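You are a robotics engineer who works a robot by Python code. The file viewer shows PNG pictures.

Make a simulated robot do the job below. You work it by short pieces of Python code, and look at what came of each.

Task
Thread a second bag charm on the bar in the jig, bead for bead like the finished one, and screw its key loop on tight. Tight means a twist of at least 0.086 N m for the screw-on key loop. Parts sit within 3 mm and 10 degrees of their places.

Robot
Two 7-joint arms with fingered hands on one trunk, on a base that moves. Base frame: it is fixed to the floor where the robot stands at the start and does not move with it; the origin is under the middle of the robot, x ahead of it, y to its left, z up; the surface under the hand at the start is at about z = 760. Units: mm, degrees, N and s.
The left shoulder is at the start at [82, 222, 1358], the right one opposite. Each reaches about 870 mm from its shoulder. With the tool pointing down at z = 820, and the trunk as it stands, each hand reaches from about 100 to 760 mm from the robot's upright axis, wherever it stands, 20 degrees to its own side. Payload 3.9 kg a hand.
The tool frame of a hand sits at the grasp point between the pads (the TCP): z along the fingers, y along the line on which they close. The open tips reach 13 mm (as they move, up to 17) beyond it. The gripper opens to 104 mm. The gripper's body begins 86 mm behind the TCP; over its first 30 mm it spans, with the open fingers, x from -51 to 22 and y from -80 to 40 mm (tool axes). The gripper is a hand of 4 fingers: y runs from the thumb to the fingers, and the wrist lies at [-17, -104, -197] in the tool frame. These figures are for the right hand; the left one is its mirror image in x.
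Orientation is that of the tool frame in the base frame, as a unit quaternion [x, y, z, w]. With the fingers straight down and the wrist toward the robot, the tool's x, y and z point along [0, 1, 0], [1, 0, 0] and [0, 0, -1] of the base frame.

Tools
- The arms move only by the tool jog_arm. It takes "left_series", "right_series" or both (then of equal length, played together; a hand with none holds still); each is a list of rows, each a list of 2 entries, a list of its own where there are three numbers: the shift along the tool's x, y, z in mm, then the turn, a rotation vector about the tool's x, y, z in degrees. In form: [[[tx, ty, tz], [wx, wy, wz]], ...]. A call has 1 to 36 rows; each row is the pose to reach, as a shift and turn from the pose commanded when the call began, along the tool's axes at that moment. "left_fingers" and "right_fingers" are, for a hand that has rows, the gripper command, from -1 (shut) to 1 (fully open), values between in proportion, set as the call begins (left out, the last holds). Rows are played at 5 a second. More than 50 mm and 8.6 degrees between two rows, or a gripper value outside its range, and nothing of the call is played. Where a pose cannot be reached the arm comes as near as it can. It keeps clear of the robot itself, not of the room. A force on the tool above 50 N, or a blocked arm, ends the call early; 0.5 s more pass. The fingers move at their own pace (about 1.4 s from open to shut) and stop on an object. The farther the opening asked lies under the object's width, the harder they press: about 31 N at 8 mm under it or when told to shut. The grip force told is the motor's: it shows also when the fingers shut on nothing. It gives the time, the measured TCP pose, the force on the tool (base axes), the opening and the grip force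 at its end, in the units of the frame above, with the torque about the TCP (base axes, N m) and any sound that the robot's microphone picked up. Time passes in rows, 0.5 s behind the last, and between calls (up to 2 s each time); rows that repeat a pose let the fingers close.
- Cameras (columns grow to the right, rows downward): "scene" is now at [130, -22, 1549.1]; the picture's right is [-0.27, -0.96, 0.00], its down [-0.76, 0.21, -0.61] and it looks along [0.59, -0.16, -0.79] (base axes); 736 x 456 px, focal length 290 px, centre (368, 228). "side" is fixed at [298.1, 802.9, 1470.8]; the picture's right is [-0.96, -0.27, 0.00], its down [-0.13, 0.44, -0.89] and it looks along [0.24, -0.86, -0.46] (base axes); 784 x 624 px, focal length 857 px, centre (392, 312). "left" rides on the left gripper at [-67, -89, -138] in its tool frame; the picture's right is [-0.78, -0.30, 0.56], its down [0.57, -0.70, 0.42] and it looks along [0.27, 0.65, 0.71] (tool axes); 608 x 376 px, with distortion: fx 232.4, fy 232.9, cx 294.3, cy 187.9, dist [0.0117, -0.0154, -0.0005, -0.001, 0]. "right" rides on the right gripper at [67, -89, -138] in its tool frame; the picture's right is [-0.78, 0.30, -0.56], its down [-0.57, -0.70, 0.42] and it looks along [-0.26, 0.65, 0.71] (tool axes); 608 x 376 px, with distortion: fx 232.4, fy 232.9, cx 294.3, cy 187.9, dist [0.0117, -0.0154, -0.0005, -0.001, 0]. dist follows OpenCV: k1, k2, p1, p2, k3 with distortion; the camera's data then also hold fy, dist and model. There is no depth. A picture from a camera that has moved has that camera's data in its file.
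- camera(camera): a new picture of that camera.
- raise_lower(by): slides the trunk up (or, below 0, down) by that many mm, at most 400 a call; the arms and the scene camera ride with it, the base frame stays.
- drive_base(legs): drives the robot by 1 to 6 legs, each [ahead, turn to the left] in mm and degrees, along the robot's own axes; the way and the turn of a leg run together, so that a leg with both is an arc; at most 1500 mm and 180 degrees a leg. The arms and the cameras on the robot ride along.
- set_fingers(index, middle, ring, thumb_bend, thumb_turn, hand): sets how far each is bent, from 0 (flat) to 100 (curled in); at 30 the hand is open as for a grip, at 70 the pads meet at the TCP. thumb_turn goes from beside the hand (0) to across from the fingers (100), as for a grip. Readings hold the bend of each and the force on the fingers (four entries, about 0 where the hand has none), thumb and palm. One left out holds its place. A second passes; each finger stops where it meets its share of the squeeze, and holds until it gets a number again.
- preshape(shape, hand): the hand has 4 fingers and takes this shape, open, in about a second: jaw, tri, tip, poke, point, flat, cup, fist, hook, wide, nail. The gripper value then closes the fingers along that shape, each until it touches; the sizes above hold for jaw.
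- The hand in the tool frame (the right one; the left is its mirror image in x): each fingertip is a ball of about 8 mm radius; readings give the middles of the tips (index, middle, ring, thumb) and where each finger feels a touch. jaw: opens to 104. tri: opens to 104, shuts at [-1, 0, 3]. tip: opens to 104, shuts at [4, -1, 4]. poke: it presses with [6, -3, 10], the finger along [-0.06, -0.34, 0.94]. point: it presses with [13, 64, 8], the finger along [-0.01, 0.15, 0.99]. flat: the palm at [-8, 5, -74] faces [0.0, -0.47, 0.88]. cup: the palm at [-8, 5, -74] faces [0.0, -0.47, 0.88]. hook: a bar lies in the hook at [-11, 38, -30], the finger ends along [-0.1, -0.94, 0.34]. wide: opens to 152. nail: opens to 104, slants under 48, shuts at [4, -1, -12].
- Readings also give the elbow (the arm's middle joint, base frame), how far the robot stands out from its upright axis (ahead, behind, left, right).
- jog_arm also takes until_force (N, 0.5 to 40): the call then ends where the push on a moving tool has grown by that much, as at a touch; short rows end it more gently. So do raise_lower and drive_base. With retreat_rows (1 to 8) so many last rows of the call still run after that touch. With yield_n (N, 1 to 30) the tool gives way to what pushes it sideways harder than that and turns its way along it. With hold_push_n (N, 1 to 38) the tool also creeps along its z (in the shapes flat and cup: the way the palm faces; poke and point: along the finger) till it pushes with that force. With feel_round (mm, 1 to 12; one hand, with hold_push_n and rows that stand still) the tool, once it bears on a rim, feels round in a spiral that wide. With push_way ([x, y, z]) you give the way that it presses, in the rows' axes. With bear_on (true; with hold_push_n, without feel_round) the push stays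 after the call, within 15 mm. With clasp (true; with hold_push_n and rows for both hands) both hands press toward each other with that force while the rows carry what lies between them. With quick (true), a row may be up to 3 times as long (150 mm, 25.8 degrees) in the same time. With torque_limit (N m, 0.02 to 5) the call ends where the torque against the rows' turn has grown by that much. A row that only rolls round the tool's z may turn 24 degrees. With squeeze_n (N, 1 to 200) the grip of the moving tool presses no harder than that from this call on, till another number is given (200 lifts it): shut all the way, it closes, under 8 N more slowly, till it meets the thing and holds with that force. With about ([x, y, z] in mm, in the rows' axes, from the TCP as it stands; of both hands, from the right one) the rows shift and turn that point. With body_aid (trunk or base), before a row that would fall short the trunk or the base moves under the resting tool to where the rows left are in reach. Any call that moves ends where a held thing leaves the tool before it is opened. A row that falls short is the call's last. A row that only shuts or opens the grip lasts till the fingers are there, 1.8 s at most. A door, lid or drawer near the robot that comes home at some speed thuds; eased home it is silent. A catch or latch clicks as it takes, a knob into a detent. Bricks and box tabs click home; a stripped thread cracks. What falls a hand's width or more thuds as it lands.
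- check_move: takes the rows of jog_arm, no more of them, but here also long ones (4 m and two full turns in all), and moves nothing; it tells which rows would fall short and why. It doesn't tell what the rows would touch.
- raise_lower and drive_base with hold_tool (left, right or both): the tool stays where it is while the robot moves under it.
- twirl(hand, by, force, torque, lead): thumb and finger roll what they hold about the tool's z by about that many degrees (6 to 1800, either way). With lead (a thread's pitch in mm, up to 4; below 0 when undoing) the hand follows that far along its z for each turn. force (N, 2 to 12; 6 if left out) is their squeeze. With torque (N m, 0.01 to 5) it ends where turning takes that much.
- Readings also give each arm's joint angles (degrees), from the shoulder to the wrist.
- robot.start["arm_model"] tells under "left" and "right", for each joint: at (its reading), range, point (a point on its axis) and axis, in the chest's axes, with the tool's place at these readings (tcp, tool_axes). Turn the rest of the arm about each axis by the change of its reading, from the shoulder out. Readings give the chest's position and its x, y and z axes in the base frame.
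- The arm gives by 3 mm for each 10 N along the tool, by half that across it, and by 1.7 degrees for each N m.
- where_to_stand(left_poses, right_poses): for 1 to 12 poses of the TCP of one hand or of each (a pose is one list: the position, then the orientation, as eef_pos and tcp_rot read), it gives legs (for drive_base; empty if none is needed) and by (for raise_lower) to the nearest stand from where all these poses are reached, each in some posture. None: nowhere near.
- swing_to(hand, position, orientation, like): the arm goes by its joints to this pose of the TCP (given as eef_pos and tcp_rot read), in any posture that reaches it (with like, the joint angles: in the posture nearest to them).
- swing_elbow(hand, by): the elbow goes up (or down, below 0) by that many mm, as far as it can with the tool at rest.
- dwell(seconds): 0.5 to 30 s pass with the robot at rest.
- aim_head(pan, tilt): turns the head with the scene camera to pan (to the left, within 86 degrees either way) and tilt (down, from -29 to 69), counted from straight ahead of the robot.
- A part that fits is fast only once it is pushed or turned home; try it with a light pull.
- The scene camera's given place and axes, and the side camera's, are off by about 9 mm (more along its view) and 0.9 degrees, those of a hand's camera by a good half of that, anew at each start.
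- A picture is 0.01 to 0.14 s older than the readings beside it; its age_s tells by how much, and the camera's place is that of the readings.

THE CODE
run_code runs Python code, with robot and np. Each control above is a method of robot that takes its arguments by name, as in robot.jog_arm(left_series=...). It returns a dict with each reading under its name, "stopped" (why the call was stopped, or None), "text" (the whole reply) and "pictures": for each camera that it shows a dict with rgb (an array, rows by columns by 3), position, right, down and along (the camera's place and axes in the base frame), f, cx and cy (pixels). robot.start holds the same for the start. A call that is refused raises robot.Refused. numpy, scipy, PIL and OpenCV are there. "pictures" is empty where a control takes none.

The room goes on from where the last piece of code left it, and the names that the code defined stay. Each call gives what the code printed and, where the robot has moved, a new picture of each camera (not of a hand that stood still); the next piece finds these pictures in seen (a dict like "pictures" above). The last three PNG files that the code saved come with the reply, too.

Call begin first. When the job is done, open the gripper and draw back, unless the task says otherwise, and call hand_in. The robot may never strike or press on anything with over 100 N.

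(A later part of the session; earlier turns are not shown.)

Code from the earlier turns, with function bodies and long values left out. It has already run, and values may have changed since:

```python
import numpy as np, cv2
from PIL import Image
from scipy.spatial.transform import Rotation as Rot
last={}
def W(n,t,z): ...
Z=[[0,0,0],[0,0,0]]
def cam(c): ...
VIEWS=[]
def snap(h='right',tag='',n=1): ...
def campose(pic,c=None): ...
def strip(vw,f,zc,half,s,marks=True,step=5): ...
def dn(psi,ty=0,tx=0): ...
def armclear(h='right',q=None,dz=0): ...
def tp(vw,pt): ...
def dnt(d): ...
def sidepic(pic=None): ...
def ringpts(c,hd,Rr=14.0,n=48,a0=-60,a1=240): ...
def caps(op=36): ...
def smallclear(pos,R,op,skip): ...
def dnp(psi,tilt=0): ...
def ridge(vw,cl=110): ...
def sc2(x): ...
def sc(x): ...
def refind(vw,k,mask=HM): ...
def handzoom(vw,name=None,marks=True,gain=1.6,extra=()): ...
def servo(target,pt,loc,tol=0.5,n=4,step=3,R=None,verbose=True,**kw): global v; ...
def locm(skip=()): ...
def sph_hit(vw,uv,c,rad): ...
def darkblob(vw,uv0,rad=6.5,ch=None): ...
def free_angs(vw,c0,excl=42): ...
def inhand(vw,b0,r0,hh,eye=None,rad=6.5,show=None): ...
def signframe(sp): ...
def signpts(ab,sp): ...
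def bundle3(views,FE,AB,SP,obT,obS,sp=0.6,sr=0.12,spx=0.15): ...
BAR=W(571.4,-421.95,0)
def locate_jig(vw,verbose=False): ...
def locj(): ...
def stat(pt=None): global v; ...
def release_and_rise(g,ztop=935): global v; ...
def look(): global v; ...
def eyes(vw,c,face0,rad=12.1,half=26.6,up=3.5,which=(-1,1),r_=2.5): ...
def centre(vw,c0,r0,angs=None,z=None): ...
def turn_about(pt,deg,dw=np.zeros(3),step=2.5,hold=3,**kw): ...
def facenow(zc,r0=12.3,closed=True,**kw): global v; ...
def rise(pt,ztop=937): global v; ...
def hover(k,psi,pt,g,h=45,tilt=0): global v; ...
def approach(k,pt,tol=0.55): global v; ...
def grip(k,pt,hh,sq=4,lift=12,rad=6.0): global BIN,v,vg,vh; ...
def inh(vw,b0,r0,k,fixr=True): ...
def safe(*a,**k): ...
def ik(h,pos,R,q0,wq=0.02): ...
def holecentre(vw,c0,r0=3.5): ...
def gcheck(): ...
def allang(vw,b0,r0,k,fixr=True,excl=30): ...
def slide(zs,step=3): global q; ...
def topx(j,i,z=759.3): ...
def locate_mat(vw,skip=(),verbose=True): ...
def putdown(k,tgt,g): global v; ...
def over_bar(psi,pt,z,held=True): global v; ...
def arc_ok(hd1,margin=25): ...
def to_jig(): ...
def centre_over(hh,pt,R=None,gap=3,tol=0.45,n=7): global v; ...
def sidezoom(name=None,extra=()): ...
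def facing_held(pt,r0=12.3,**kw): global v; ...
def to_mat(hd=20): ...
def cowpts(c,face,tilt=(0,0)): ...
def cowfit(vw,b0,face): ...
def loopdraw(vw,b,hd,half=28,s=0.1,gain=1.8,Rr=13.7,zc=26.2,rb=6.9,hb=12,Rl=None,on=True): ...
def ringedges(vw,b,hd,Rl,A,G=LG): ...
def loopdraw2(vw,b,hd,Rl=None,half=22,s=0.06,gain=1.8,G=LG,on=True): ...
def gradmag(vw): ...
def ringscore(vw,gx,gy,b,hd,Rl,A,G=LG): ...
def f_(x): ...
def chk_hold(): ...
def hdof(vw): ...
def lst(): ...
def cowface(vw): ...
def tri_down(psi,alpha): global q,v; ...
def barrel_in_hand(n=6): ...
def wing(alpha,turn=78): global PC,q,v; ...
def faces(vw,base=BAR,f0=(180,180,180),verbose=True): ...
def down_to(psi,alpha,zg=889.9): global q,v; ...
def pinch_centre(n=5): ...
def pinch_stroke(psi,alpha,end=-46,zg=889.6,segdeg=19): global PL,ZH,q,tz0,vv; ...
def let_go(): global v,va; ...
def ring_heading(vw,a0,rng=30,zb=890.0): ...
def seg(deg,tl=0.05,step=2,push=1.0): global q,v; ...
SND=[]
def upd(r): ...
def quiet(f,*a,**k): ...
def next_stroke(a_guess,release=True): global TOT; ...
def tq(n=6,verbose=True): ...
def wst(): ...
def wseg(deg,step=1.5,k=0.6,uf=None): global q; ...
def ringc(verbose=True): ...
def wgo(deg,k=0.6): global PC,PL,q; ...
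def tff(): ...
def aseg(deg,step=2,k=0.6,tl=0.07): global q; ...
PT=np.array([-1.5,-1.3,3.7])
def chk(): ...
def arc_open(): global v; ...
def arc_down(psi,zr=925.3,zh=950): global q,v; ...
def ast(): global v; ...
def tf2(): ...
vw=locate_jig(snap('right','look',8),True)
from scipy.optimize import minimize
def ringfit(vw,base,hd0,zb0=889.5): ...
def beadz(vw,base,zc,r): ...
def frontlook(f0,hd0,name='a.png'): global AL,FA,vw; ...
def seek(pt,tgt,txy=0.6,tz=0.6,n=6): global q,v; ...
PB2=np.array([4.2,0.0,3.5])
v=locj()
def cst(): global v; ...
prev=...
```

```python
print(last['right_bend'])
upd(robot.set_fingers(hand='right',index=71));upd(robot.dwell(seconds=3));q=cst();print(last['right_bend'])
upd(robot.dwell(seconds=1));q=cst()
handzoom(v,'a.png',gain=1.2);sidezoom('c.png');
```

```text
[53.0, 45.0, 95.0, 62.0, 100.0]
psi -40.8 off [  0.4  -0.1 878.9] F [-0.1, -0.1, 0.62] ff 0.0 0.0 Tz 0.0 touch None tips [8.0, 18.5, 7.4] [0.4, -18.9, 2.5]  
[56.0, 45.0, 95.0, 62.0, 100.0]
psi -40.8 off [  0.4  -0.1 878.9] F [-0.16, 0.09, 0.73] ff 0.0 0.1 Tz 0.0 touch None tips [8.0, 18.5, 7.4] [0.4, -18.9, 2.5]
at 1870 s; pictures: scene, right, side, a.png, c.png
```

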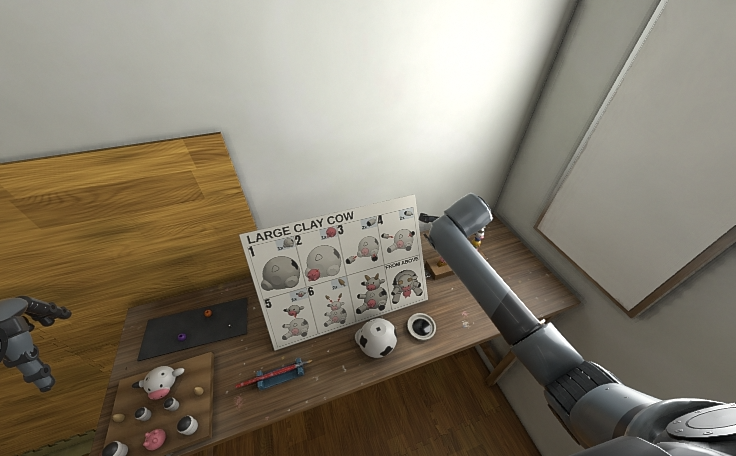

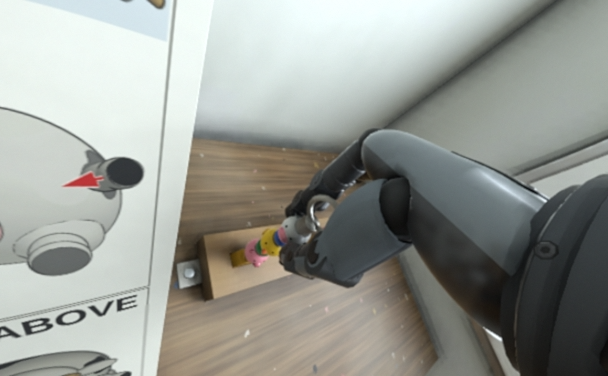

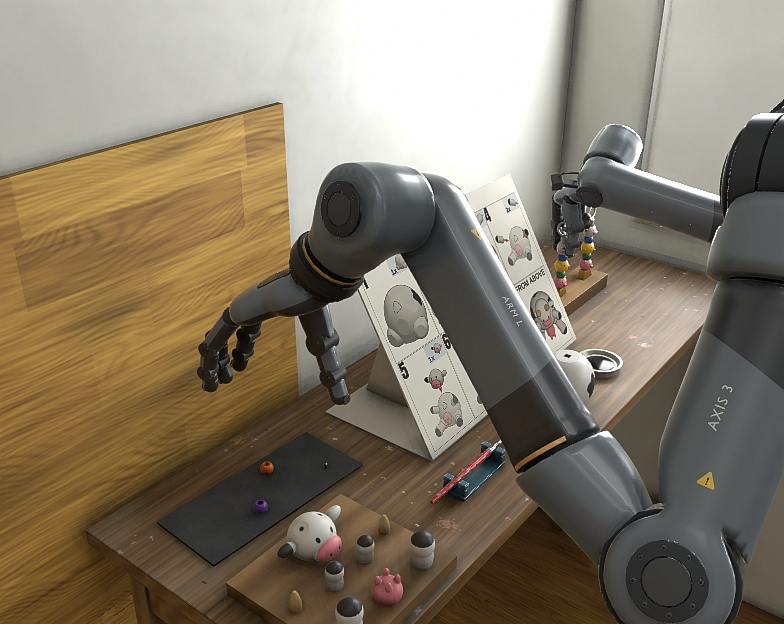

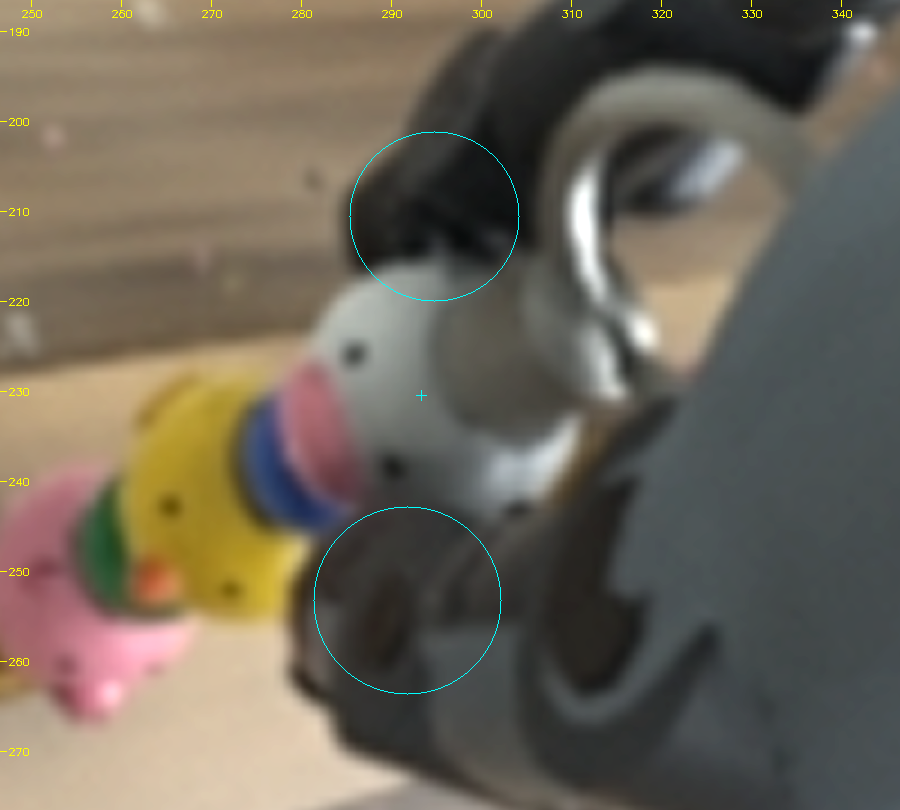

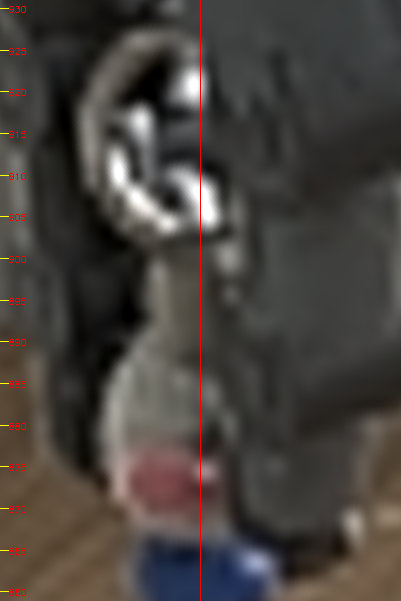

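```python
upd(robot.jog_arm(right_series=[Z]*2,squeeze_n=15))
upd(robot.set_fingers(hand='right',index=59,thumb_bend=54));upd(robot.dwell(seconds=1));q=cst()
rise(PB2,965)
r=upd(robot.preshape(shape='tri',hand='right'))
r=upd(robot.jog_arm(right_series=[Z]*8,right_fingers=-0.6,squeeze_n=15))
print(last['right_fingertips'],last['right_bend'],last['right_opening'])
frontlook((164,119,96),9)
```

```text
psi -40.8 off [  0.5  -0.1 878.7] F [0.04, -0.13, 0.01] ff 0.1 0.0 Tz 0.01 touch None tips [7.7, 15.4, 7.2] [-2.2, -28.8, 3.2]  
risen [ -0.6    0.15 965.51]
[[8.2, 18.0, 3.4], [-11.6, 17.6, 4.1], [-29.9, -7.3, -53.6], [-0.3, -19.0, 3.4]] [63.0, 62.0, 95.0, 62.0, 100.0] 20.4
!! goto right err [-1.39  2.27  2.5 ] 0.26 None
!! goto right err [ 0.8  -0.41 -2.7 ] 0.29 None
pig az 160 side off 0.02 [(165.6, 4.1), (162.9, 3.8)]
chick az 160 side off 0.71 [(114.2, 3.0), (114.6, 4.0)]
cow az 160 side off 0.8 [(89.1, 2.3), (96.0, 3.4)]
faces [164.2 114.4  92.6] ring [  0.29 888.19  16.43] [(0.03, 811.85), (0.74, 845.94), (0.82, 879.17)] elbow [-100.6, -349.8, 1012.1]
at 1887 s; pictures: scene, right, side, a.png
```

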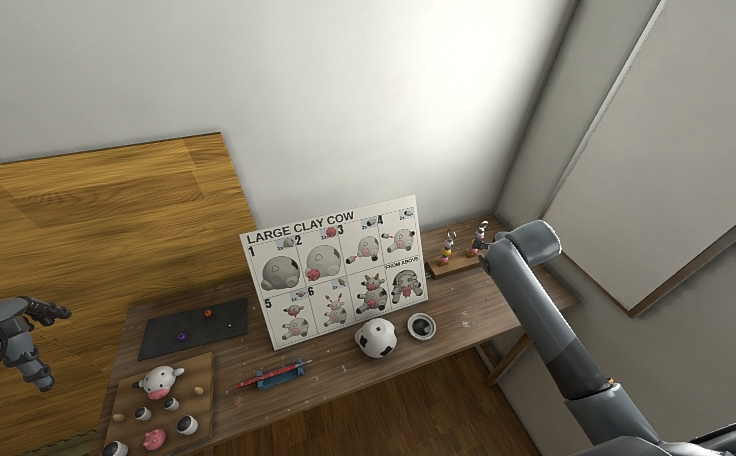

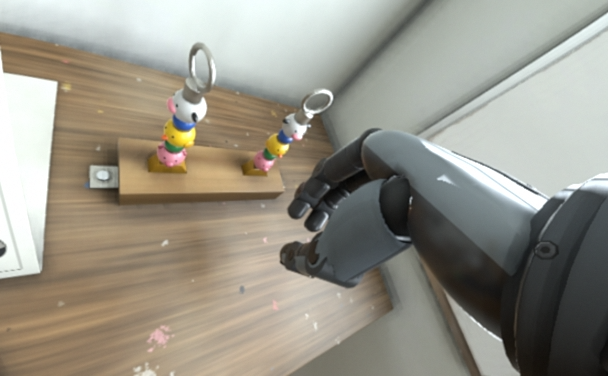

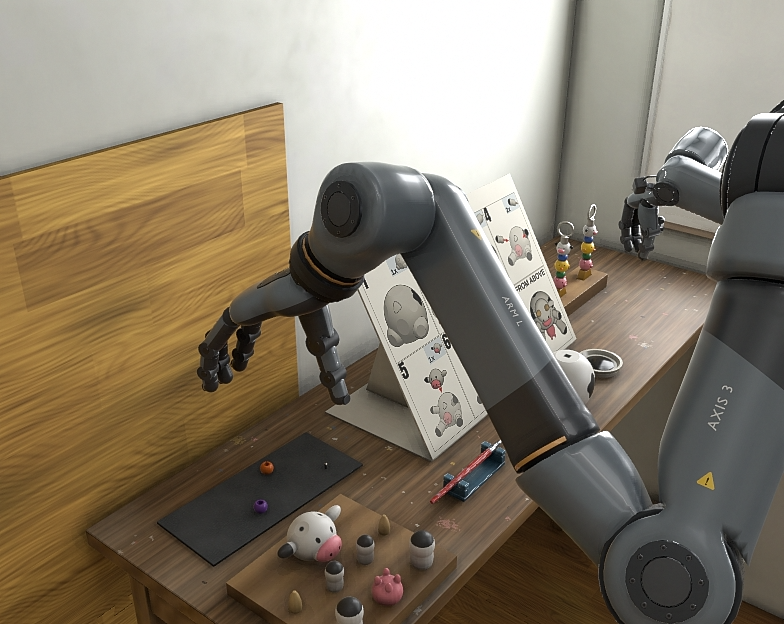

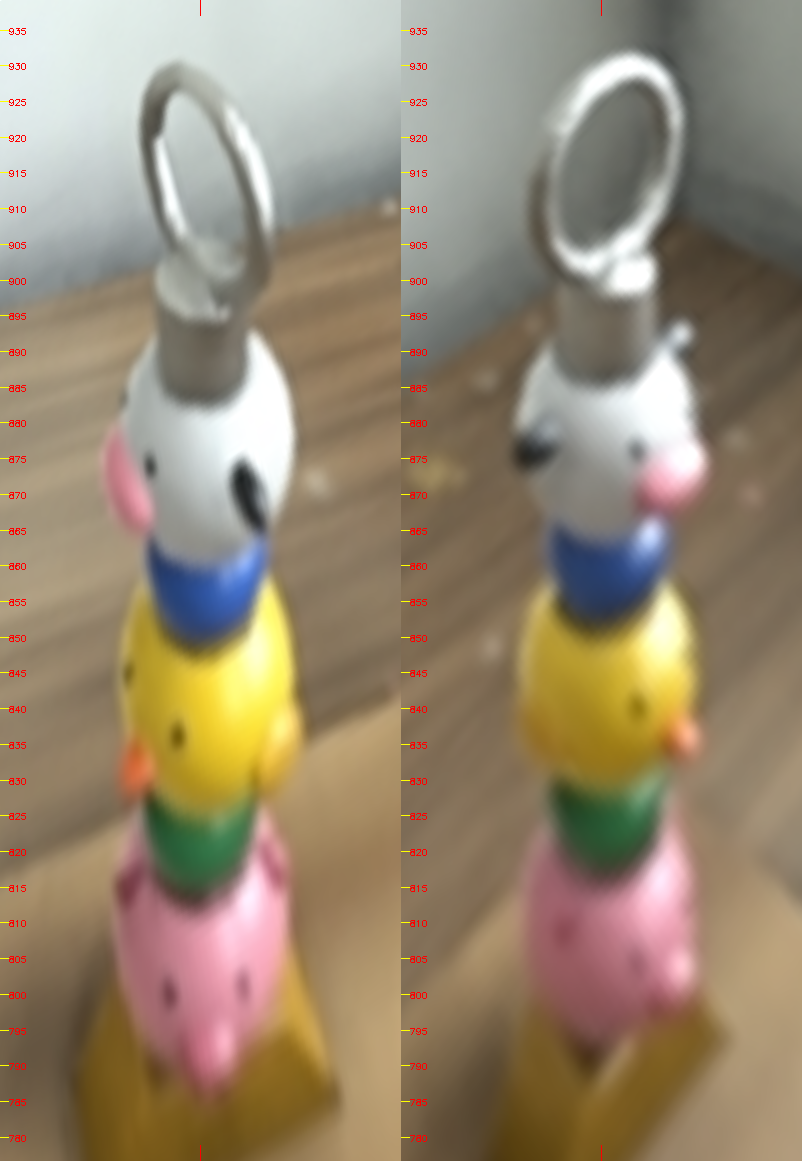

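```python
def ringfit3(vw,base,hd0,zb0=888.3):
    gx,gy=gradmag(vw);A=np.arange(-40,221,4.);o,_=campose(vw);d=base-o;d[2]=0;d/=np.linalg.norm(d);e1=np.array([d[1],-d[0],0])
    f=lambda x:-ringscore(vw,gx,gy,base+e1*x[0]+[0,0,x[1]],x[2]*5,Rot.identity(),A)
    c=min(((f([a,b,h/5]),a,b,h/5) for a in np.arange(-5,5.1,1) for b in np.arange(zb0-4,zb0+4.1,1) for h in hd0+np.arange(-12,13,6)))
    s=minimize(f,c[1:],method='Nelder-Mead',options=dict(initial_simplex=np.array(c[1:])+np.r_[np.zeros((1,3)),0.4*np.eye(3)],xatol=0.02,fatol=1e-4))
    return np.round([s.x[0],s.x[1],s.x[2]*5,-s.fun],2)
for x in VIEWS[-22:]:
    if 'c' not in x: continue
    print(x['i'],x['tag'],round(hdof(x)),round(x['tcp'][2]),x['tips'][0],x['tips'][3],ringfit3(x,BAR,12))
```

```text
540 j -90 927 [6.4 4.6 3.6] [-0.1 -8.3  2.8] [ -2.07 891.75  21.98   1.82]
541 j -90 927 [6.4 4.6 3.6] [-0.1 -8.3  2.8] [ -2.02 891.49  21.49   1.78]
542 j -82 927 [7.2 6.5 4.1] [ 1.4 -6.8  3.2] [ -3.43 891.22  25.15   1.9 ]
543 j -82 927 [ 7.7 17.4  4.2] [  0.5 -18.3   3.5] [ -0.95 890.59  21.56   2.56]
544 j -82 961 [ 7.7 17.4  4.2] [  0.5 -18.3   3.5] [  2.01 884.73  -2.57   2.08]
545 look -40 885 [ 7.7 17.4  4.2] [  0.5 -18.3   3.5] [  0.38 887.93   8.98   2.36]
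546 j -41 969 [ 9.1 26.1  3.6] [ -0.4 -29.    3.6] [  2.08 886.83  25.26   2.33]
547 j -41 947 [ 9.1 26.1  3.6] [ -0.4 -29.    3.6] [  0.84 889.67  10.96   2.17]
548 j -41 918 [ 9.1 26.1  3.6] [ -0.4 -29.    3.6] [  5.45 886.09  14.47   2.19]
549 j -41 899 [ 9.1 26.1  3.6] [ -0.4 -29.    3.6] [  0.55 888.89   8.96   2.17]
550 j -41 885 [ 9.1 26.1  3.6] [ -0.4 -29.    3.6] [ -4.16 886.76   0.41   1.76]
551 j -41 882 [ 9.1 26.1  3.6] [ -0.4 -29.    3.6] [ -3.66 886.49   1.2    1.73]
552 j -41 882 [ 9.9 23.3  4.8] [ -0.3 -25.6   3.8] [ -4.07 886.8   -0.55   1.73]
553 j -41 886 [ 7.8 17.   5.9] [  1.2 -10.1   3.3] [ -4.42 887.68 -10.03   2.19]
554 j -41 883 [ 9.1 25.7  7. ] [ -1.2 -27.    3.6] [ -0.84 884.65  -9.07   1.91]
555 j -41 883 [ 8.6 25.9  7.1] [ -0.7 -18.6   3.5] [ -1.44 886.91  -3.5    1.82]
556 j -41 883 [ 8.6 25.9  7.1] [ -0.7 -18.6   3.5] [ -1.48 886.92  -3.77   1.82]
557 j -41 884 [ 8.  18.5  7.4] [  0.4 -18.9   2.5] [ -4.59 885.48   0.61   1.97]
558 j -41 884 [ 8.  18.5  7.4] [  0.4 -18.9   2.5] [ -4.62 885.58   0.51   1.97]
559 j -41 883 [ 7.7 15.4  7.2] [ -2.2 -28.8   3.2] [ -3.45 883.96  -1.34   1.91]
560 j -41 969 [ 7.7 15.4  7.2] [ -2.2 -28.8   3.2] [  0.98 889.9   20.2    2.29]
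561 look -40 882 [ 8.2 18.   3.4] [ -0.3 -19.    3.4] [  0.31 888.15  16.44   2.43]
at 1887 s; pictures: none, as the robot has not moved
```

```python
v0=vw
upd(robot.dwell(seconds=30))
vw=locate_jig(snap('right','look',8));print(ringfit(v0,BAR,16,888.5),ringfit(vw,BAR,16,888.5),faces(vw,BAR,(164,115,93),verbose=False))
Image.fromarray(np.hstack([strip(x,BAR,858,(200,580),0.14) for x in (VIEWS[545],v0,vw)])).save('a.png')
```

```text
(np.float64(0.29545950234278495), np.float64(888.2082761237793), np.float64(16.499571413086898)) (np.float64(0.26461328333385514), np.float64(888.3768698241329), np.float64(16.621092661305088)) [163.9, 110.95, 92.5]
at 1917 s; pictures: scene, side, a.png
```

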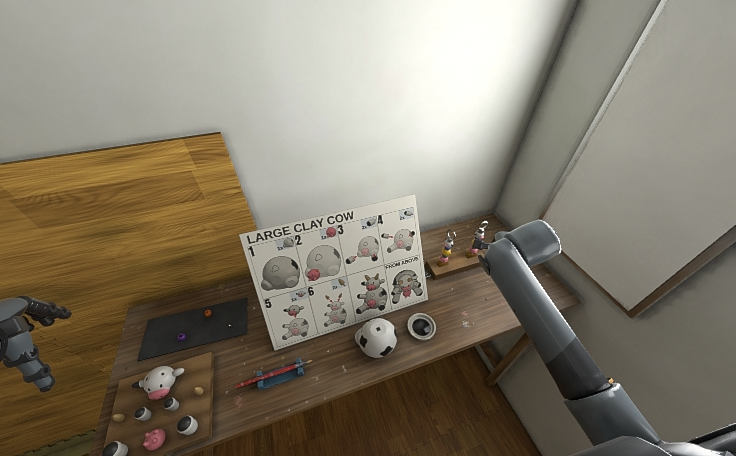

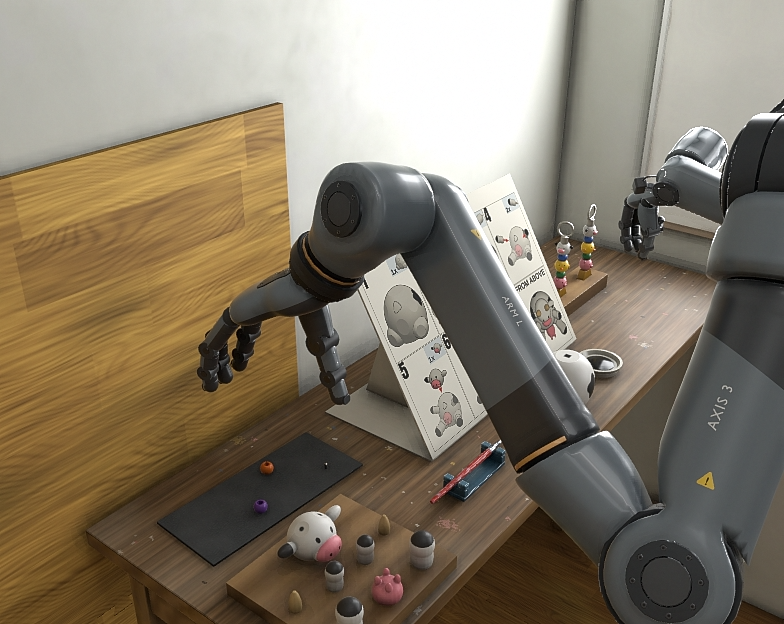

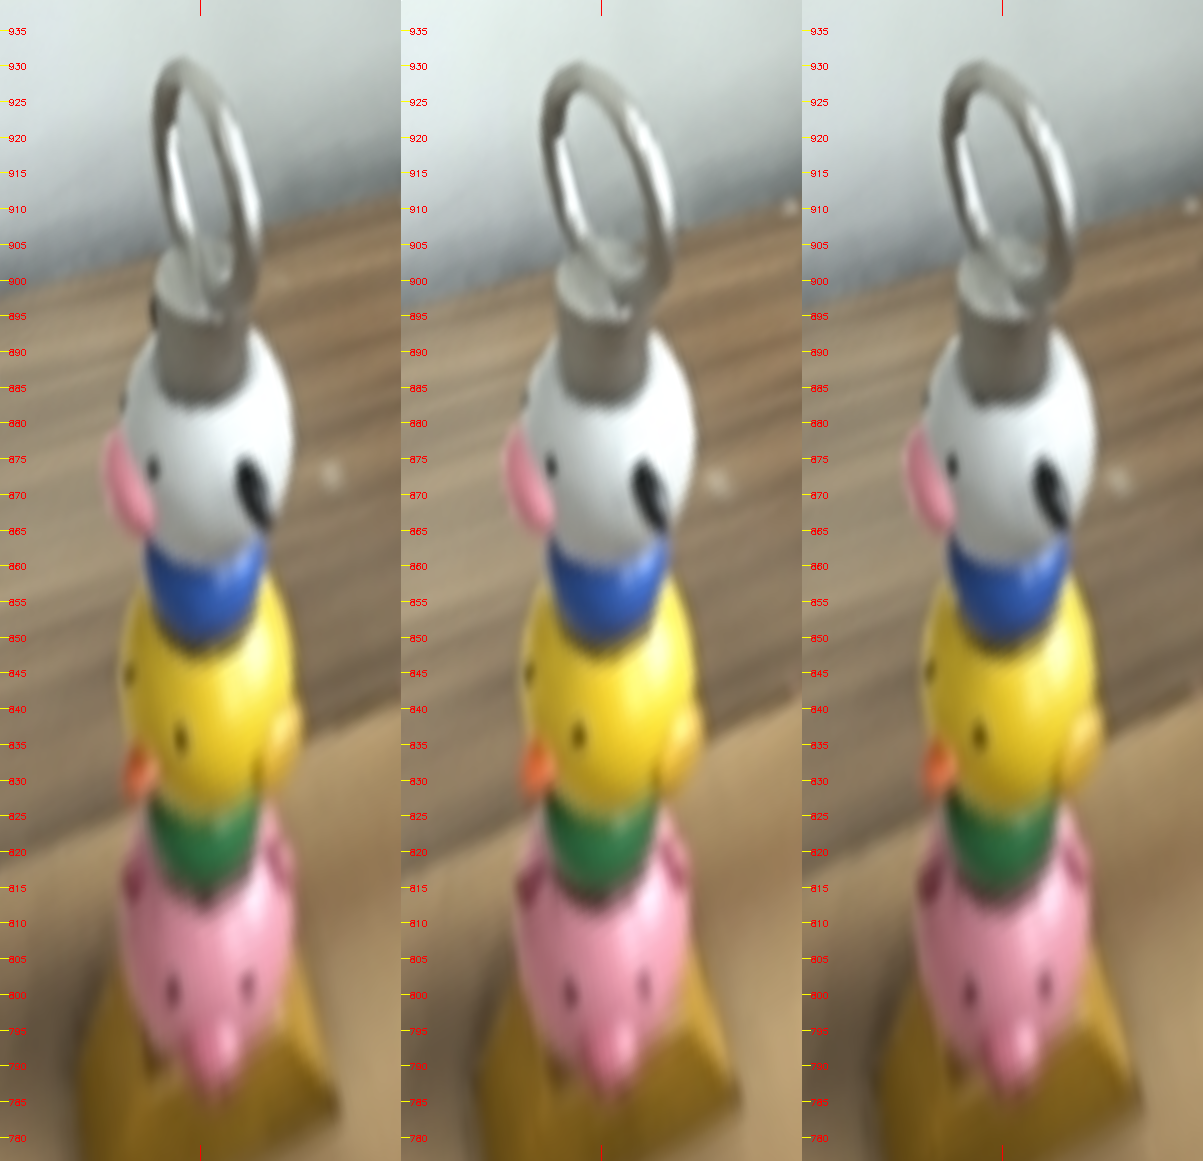

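```python
safe(W(470,-470,975),dn(-20))
R=dn(20);safe(BAR+[0,0,970]-R.apply(PT),R,step=15,astep=5,margin=8);print(last['right_elbow'],armclear())
R=dn(65);safe(BAR+[0,0,960]-R.apply(PT),R,step=15,astep=5,margin=8)
arc_down(102,zr=923.2);print(hdof(v),armclear())
a1=handzoom(v,gain=1.0)
r=upd(robot.jog_arm(right_series=[Z]*10,right_fingers=-1,squeeze_n=17));q=ast();print(last['right_touch'],last['right_fingertips'])
Image.fromarray(np.hstack([a1,handzoom(v,gain=1.0)])).save('a.png');sidezoom('c.png');
```

```text
!! goto right err [-0.71 -4.76  0.  ] 0.32 None
[-23.4, -449.7, 1074.9] {'rwall': 152, 'fin': 203, 'sign': 204, 'back': 214}
  servo err [-0.23 -0.02 -0.03]
  err [ 0.59 -0.09  0.36] [0.0, 0.1, 0.0, 0.0, 0.0, 0.1]
102.22572212450443 {'back': 89, 'rwall': 107, 'fin': 127, 'sign': 150}
psi 102.3 off [  0.4  -0.7 923.5] F [0.16, 0.31, 0.02] ff 6.9 10.3 16.6 Tff 0.0726 Tz 0.02  
[[7.5, 0.3, 1.9], [-11.4, -0.1, 4.6], None, [0.4, -3.4, -0.4]] [[7.4, 6.2, 2.6], [-11.9, 6.3, 4.2], [-30.2, -5.6, -63.5], [-1.1, -8.2, 3.5]]
at 1933 s; pictures: scene, right, side, a.png, c.png
```

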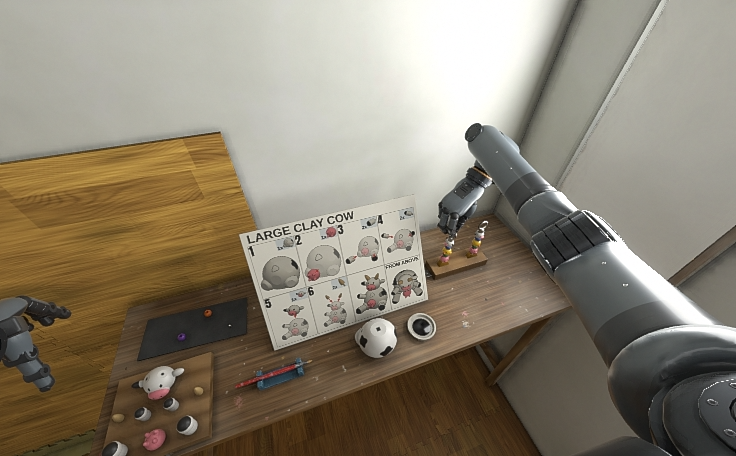

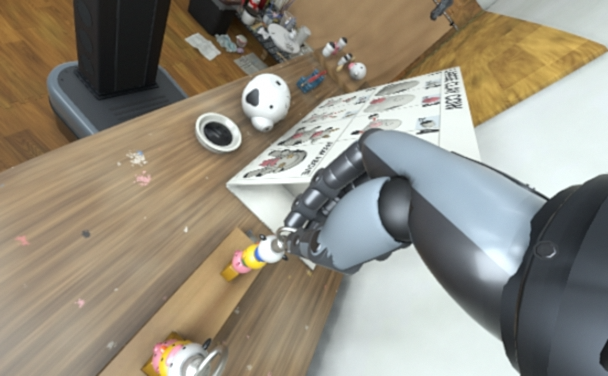

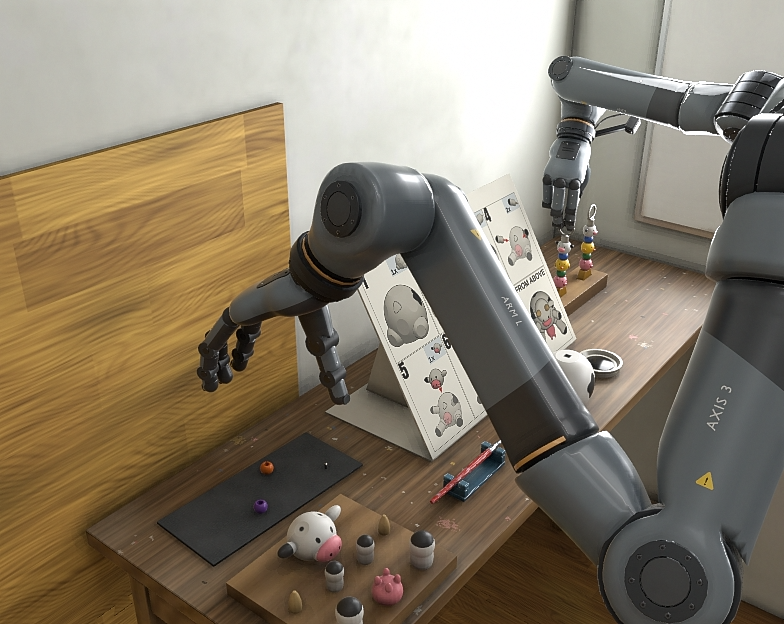

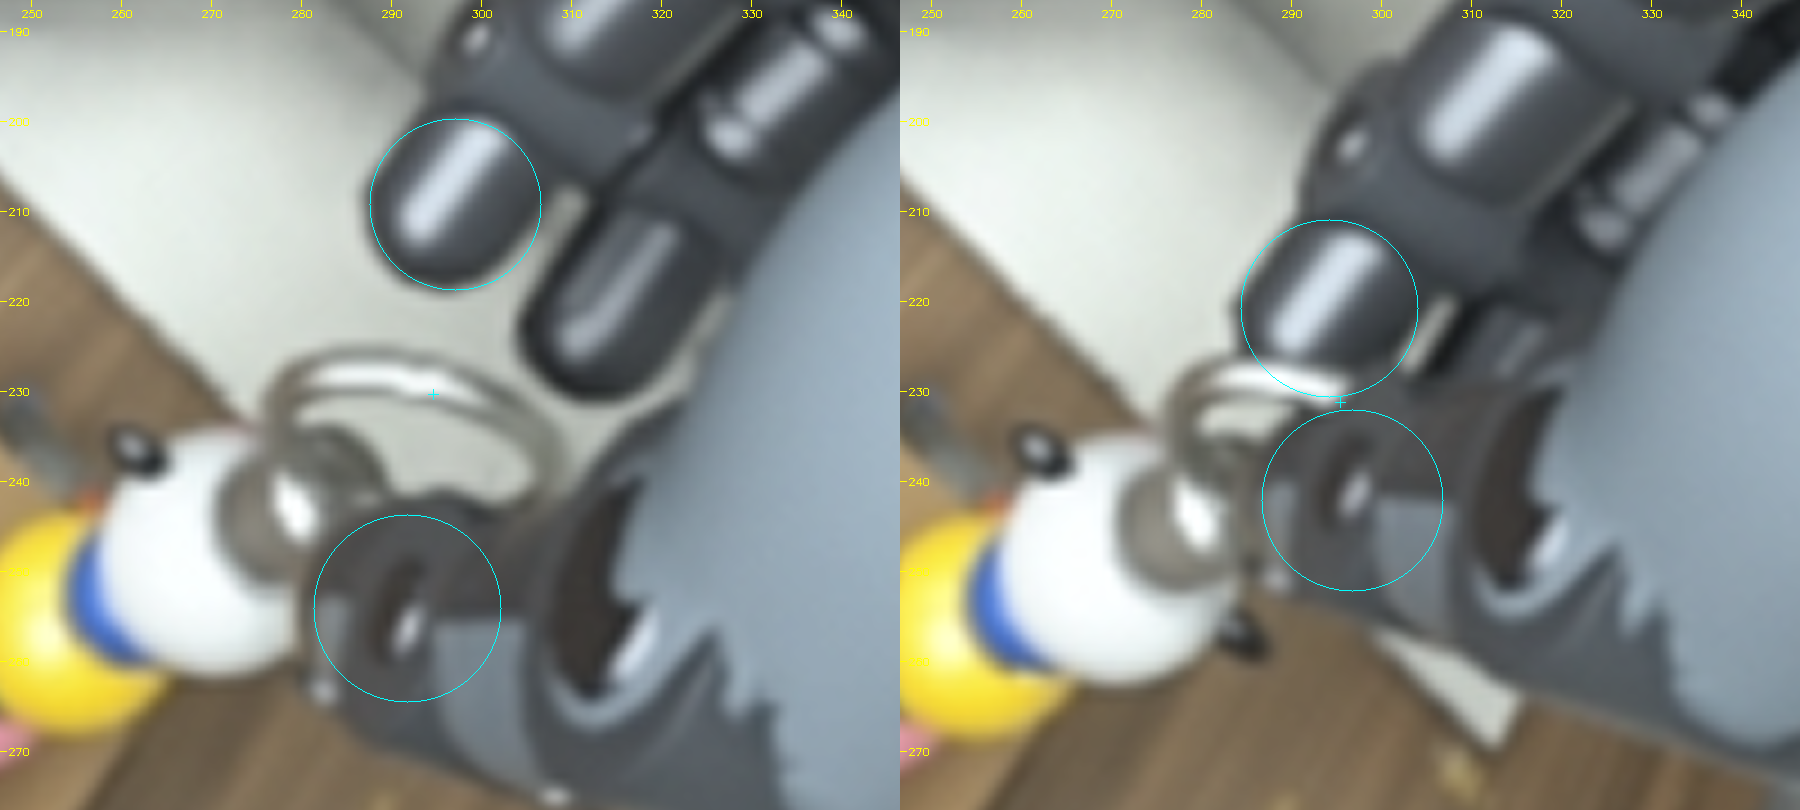

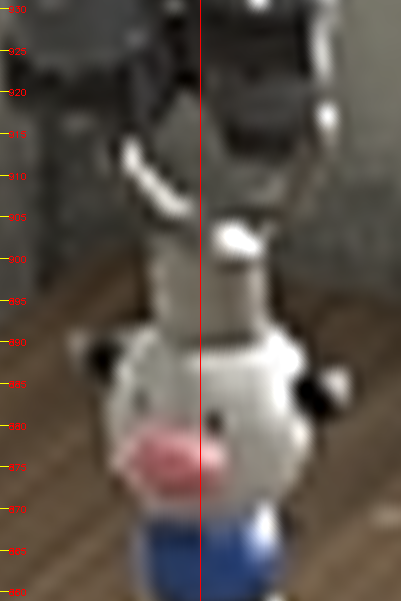

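```python
ZH=q[2]-0.3
ims=[];TL=[]
for d in (-20,-20,-20,-20):
    r=aseg(d,step=4,tl=0.12);print('    tf2',tf2(),last['right_touch'],last['right_fingertips'][:2],last['right_fingertips'][3]);ims.append(sidepic(cam('side')))
    tz,F=tq(5);TL.append((hdof(v),tz))
    if r['stopped'] or tff() is None or tz>0.10 or np.linalg.norm(F[:2])>2.5 or abs(F[2])>4 or last['right_finger forces'][4]<10: break
Image.fromarray(np.hstack([strip(s,BAR,870,(160,450),0.15) for s in ims])).save('c.png');handzoom(v,'a.png',gain=1.1);
```

```text
psi 82.0 off [ -0.3  -0.3 923.8] F [0.24, 0.07, 0.13] ff 4.6 11.5 15.5 Tff 0.0888 Tz 0.07  
    tf2 0.0934 [[8.6, 0.4, 1.8], [-11.3, 0.5, 3.6], None, [-0.1, -4.4, -1.0]] [[6.4, 5.1, 2.4], [-11.9, 6.3, 4.2]] [-1.1, -8.2, 3.5]
   Tz 0.087 +- 0.008 Txy [ 0.05 -0.06] F [0.46 0.28 0.02] ff [5.0, 11.4] 16.3 touch [[8.2, -0.1, 1.6], [-11.1, 0.8, 4.0], None, [0.4, -2.7, -1.1]]
psi 62.2 off [ -2.2  -0.1 922.9] F [0.68, 0.03, -0.04] ff 4.1 13.5 16.4 Tff 0.1141 Tz 0.11  
    tf2 0.1183 [[8.5, -1.9, 2.5], [-10.9, -0.2, 2.7], None, [0.1, -4.2, -2.0]] [[6.4, 5.1, 2.4], [-11.5, 4.4, 2.7]] [-0.3, -7.6, 3.2]
   Tz 0.0865 +- 0.008 Txy [ 0.03 -0.08] F [0.76 0.2  0.03] ff [4.7, 12.6] 16.4 touch [[8.3, 0.4, 1.8], [-10.9, 0.9, 2.7], None, [0.0, -4.6, -2.1]]
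psi 42.5 off [  0.4  -0.5 922.9] F [1.08, -0.1, 0.01] ff 1.6 16.1 17.0 Tff 0.1693 Tz 0.23  
    tf2 0.1632 [[7.2, -2.1, 1.1], [-10.9, 1.4, 3.1], None, [0.3, -3.7, -0.6]] [[7.2, 3.6, 3.2], [-11.0, 6.0, 2.1]] [-0.3, -7.9, 2.6]
   Tz 0.1455 +- 0.008 Txy [ 0.01 -0.16] F [ 1.3  -0.11  0.06] ff [1.6, 15.7] 15.3 touch [[7.3, -0.6, -1.1], [-7.6, 1.5, 8.5], None, [1.1, -3.6, -0.8]]
at 1948 s; pictures: scene, right, side, c.png, a.png
```

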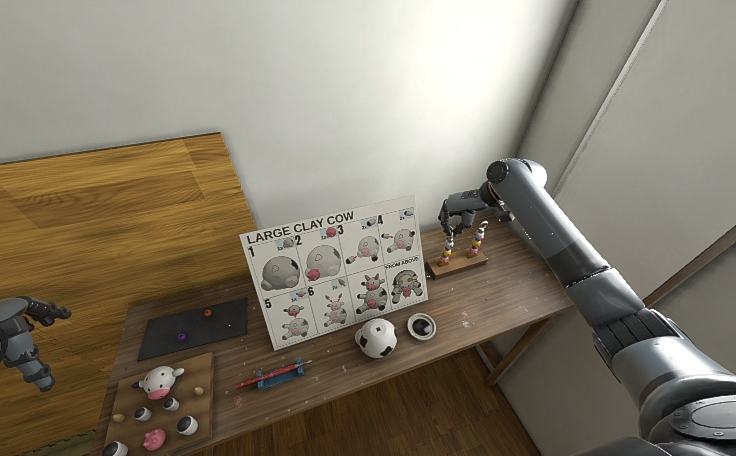

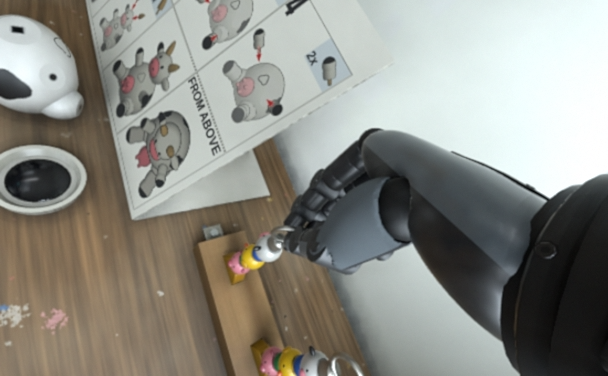

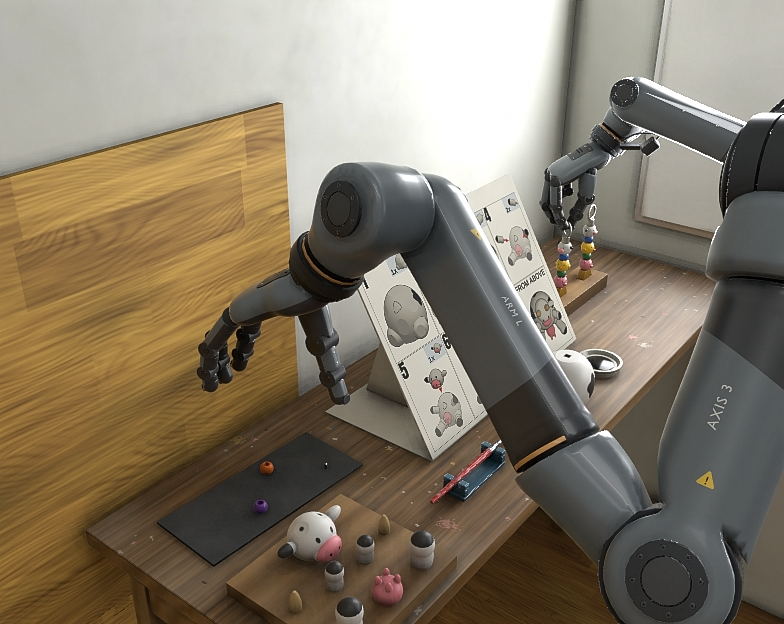

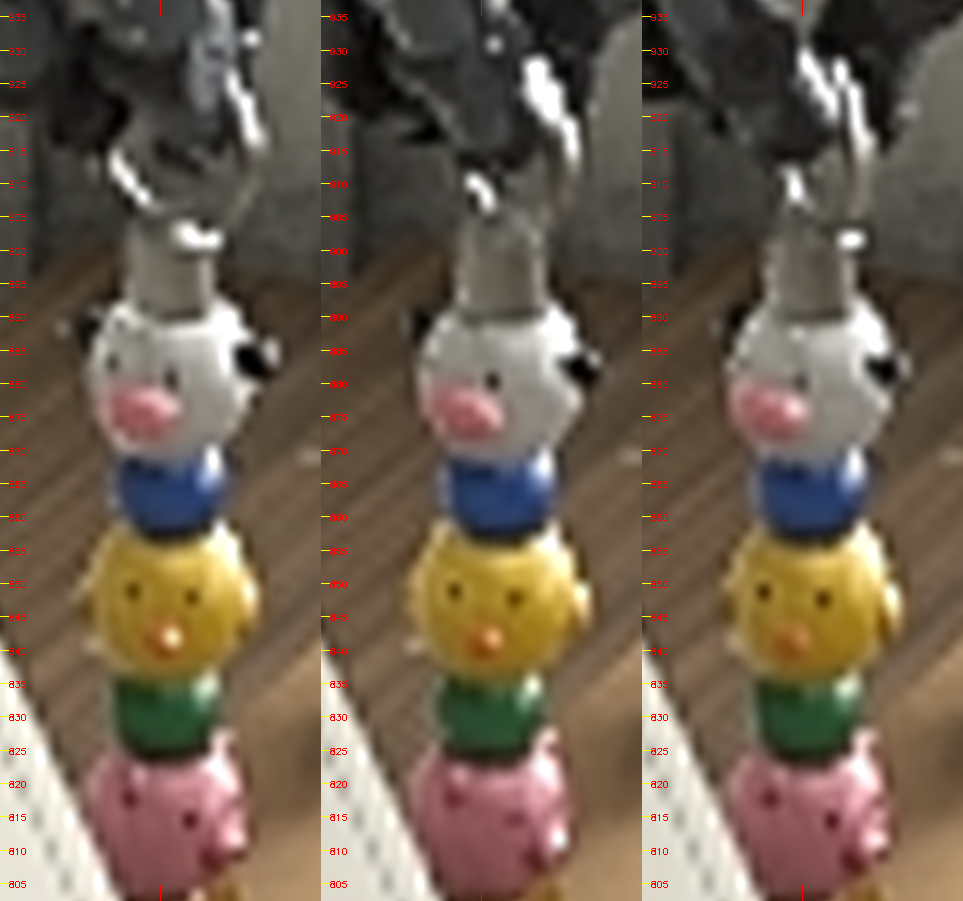

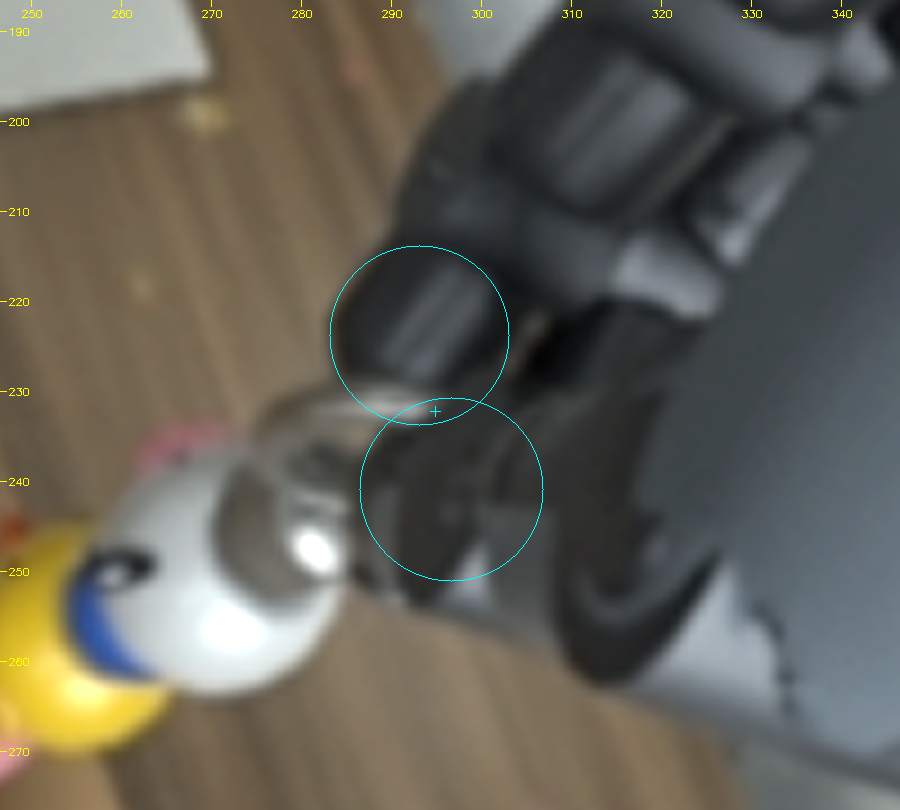

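```python
print(last['text'][-300:],SND)
tq(4)
ZH=q[2]
r=aseg(6,step=2,tl=None,k=0.3);tq(3)
arc_open();rise(PT,957)
R=dn(0);safe(BAR+[0,0,968]-R.apply(PT),R,step=8,astep=5,margin=8)
frontlook((160,102,80),148)
```

```text
-454.8, 1086.7]
trunk travel left (down, up): [-723.0, 217.0]
robot x, y, heading: [0.6, -1.4, -27.3]
stands out: [664.0, 240.0, 472.0, 503.0]
chest position: [-0.2, -0.9, 1270.3]
chest axes: [[0.8896, -0.4567, -0.0005], [0.4567, 0.8896, 0.0001], [0.0004, -0.0003, 1.0]]
head pan, tilt: [-14.9, 44.9] []
   Tz 0.1079 +- 0.009 Txy [-0.   -0.17] F [ 1.07 -0.18  0.  ] ff [1.6, 16.2] 15.8 touch [[7.2, -1.6, -0.5], [-8.7, 2.0, 7.8], None, [-0.1, -3.8, -1.0]]
psi 48.1 off [  1.3  -0.4 921.8] F [0.94, -0.08, 0.05] ff 1.6 15.2 15.1 Tff 0.1035 Tz 0.07  
   Tz 0.078 +- 0.0104 Txy [ 0.02 -0.14] F [ 0.95 -0.23  0.04] ff [1.7, 15.2] 15.2 touch [[7.2, 0.2, -0.7], [-7.8, 1.1, 7.6], None, [-1.5, -2.7, -0.8]]
open [[8.5, 17.8, 3.9], [-11.5, 18.7, 3.8], [-0.1, -18.8, 3.1]] [0.0, 0.1, 0.0, 0.1, 0.0, 0.0]
risen [ -0.43   0.26 957.7 ]
!! goto right err [ 0.1   2.79 -0.5 ] 0.53 None
pig az 160 side off 0.31 [(162.6, 4.3), (161.5, 4.4)]
chick az 160 side off 1.12 [(93.3, 1.7), (101.2, 4.3)]
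cow az 160 side off 1.22 [(78.3, 4.5), (82.0, 3.7)]
faces [162.   97.2  80.2] ring [  0.02 885.11 159.21] [(0.26, 812.92), (1.14, 846.36), (1.25, 879.05)] elbow [-106.0, -359.0, 1017.2]
at 1963 s; pictures: scene, right, side, a.png
```

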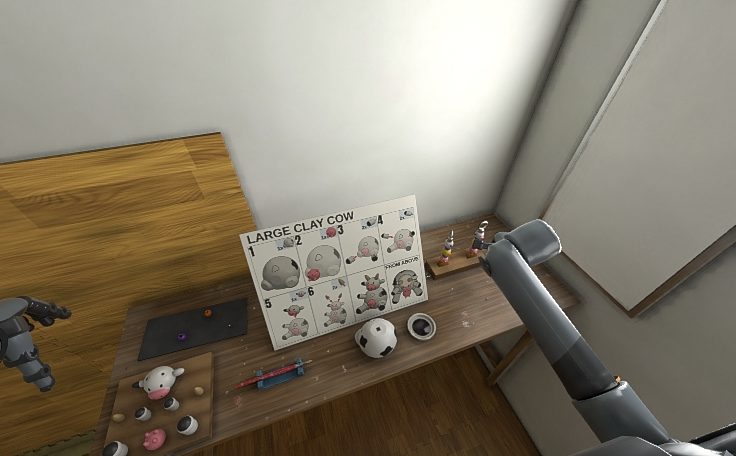

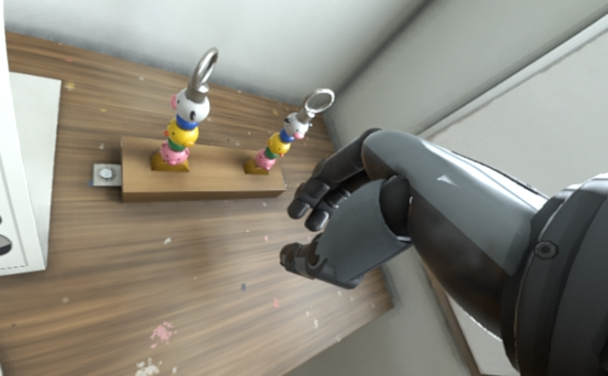

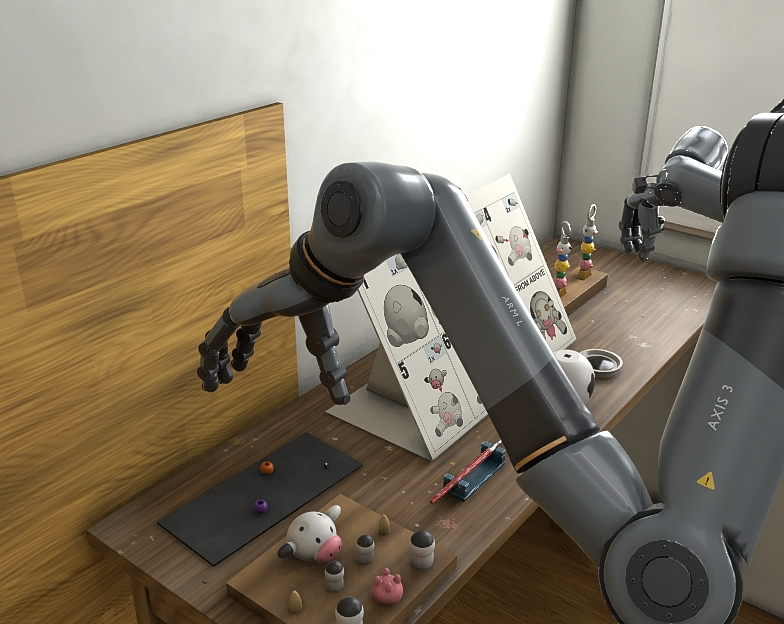

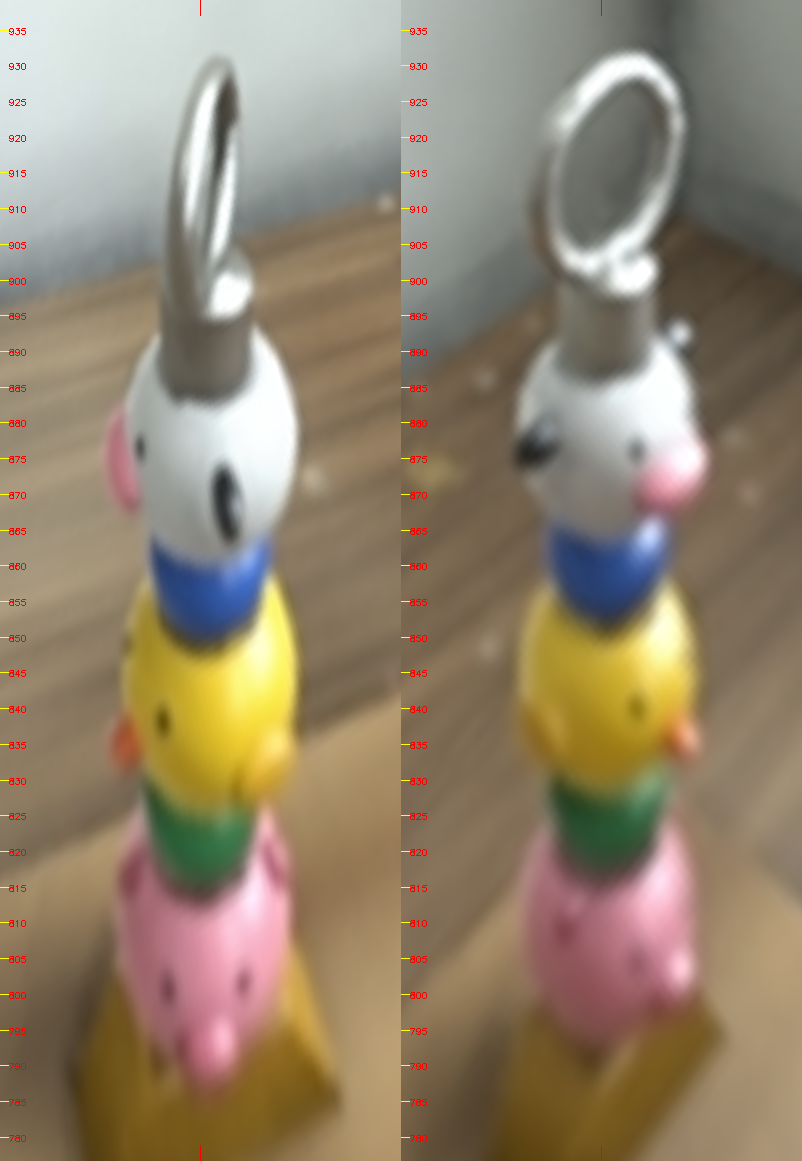

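```python
safe(W(470,-470,985),dn(-20));R=dn(19);safe(BAR+[0,0,985]-R.apply(PB2),R,step=15,astep=5,margin=8,hold=2)
upd(robot.set_fingers(hand='right',index=64,middle=53,thumb_bend=63));upd(robot.dwell(seconds=1));print(last['right_fingertips'],last['right_bend'])
v=locj();q=tp(v,PB2);print(dnt(q-BAR))
s=sidepic();s['rgb']=np.mean([s['rgb']]+[cam('side')['rgb'] for _ in range(4)],0).astype(np.uint8)
im=strip(s,q,q[2]+35,(350,400),0.18);im=np.clip(im*1.8,0,255).astype(np.uint8)
cv2.circle(im,(350,400),int(15/0.18),(0,255,255));cv2.circle(im,(350,400+int(35/0.18)),int(12.2/0.18),(0,255,0))
Image.fromarray(im).save('c.png')
upd(robot.set_fingers(hand='right',index=56,thumb_bend=55));upd(robot.dwell(seconds=1));print(last['right_fingertips'],last['right_bend'])
```

```text
!! goto right err [-1.61 -1.76 -2.9 ] 0.37 None
!! goto right err [-1.01 -1.93  4.  ] 0.14 None
[[8.5, 15.6, 4.0], [-10.8, 30.5, 5.4], [-29.7, -6.8, -54.2], [-0.2, -17.8, 2.8]] [64.0, 53.0, 95.0, 61.0, 100.0]
[  1.17  -1.93 987.73]
[[8.7, 25.7, 3.3], [-10.8, 30.5, 5.4], [-29.7, -6.8, -54.2], [-0.3, -28.0, 3.1]] [56.0, 53.0, 95.0, 56.0, 100.0]
at 1971 s; pictures: scene, right, side, c.png
```

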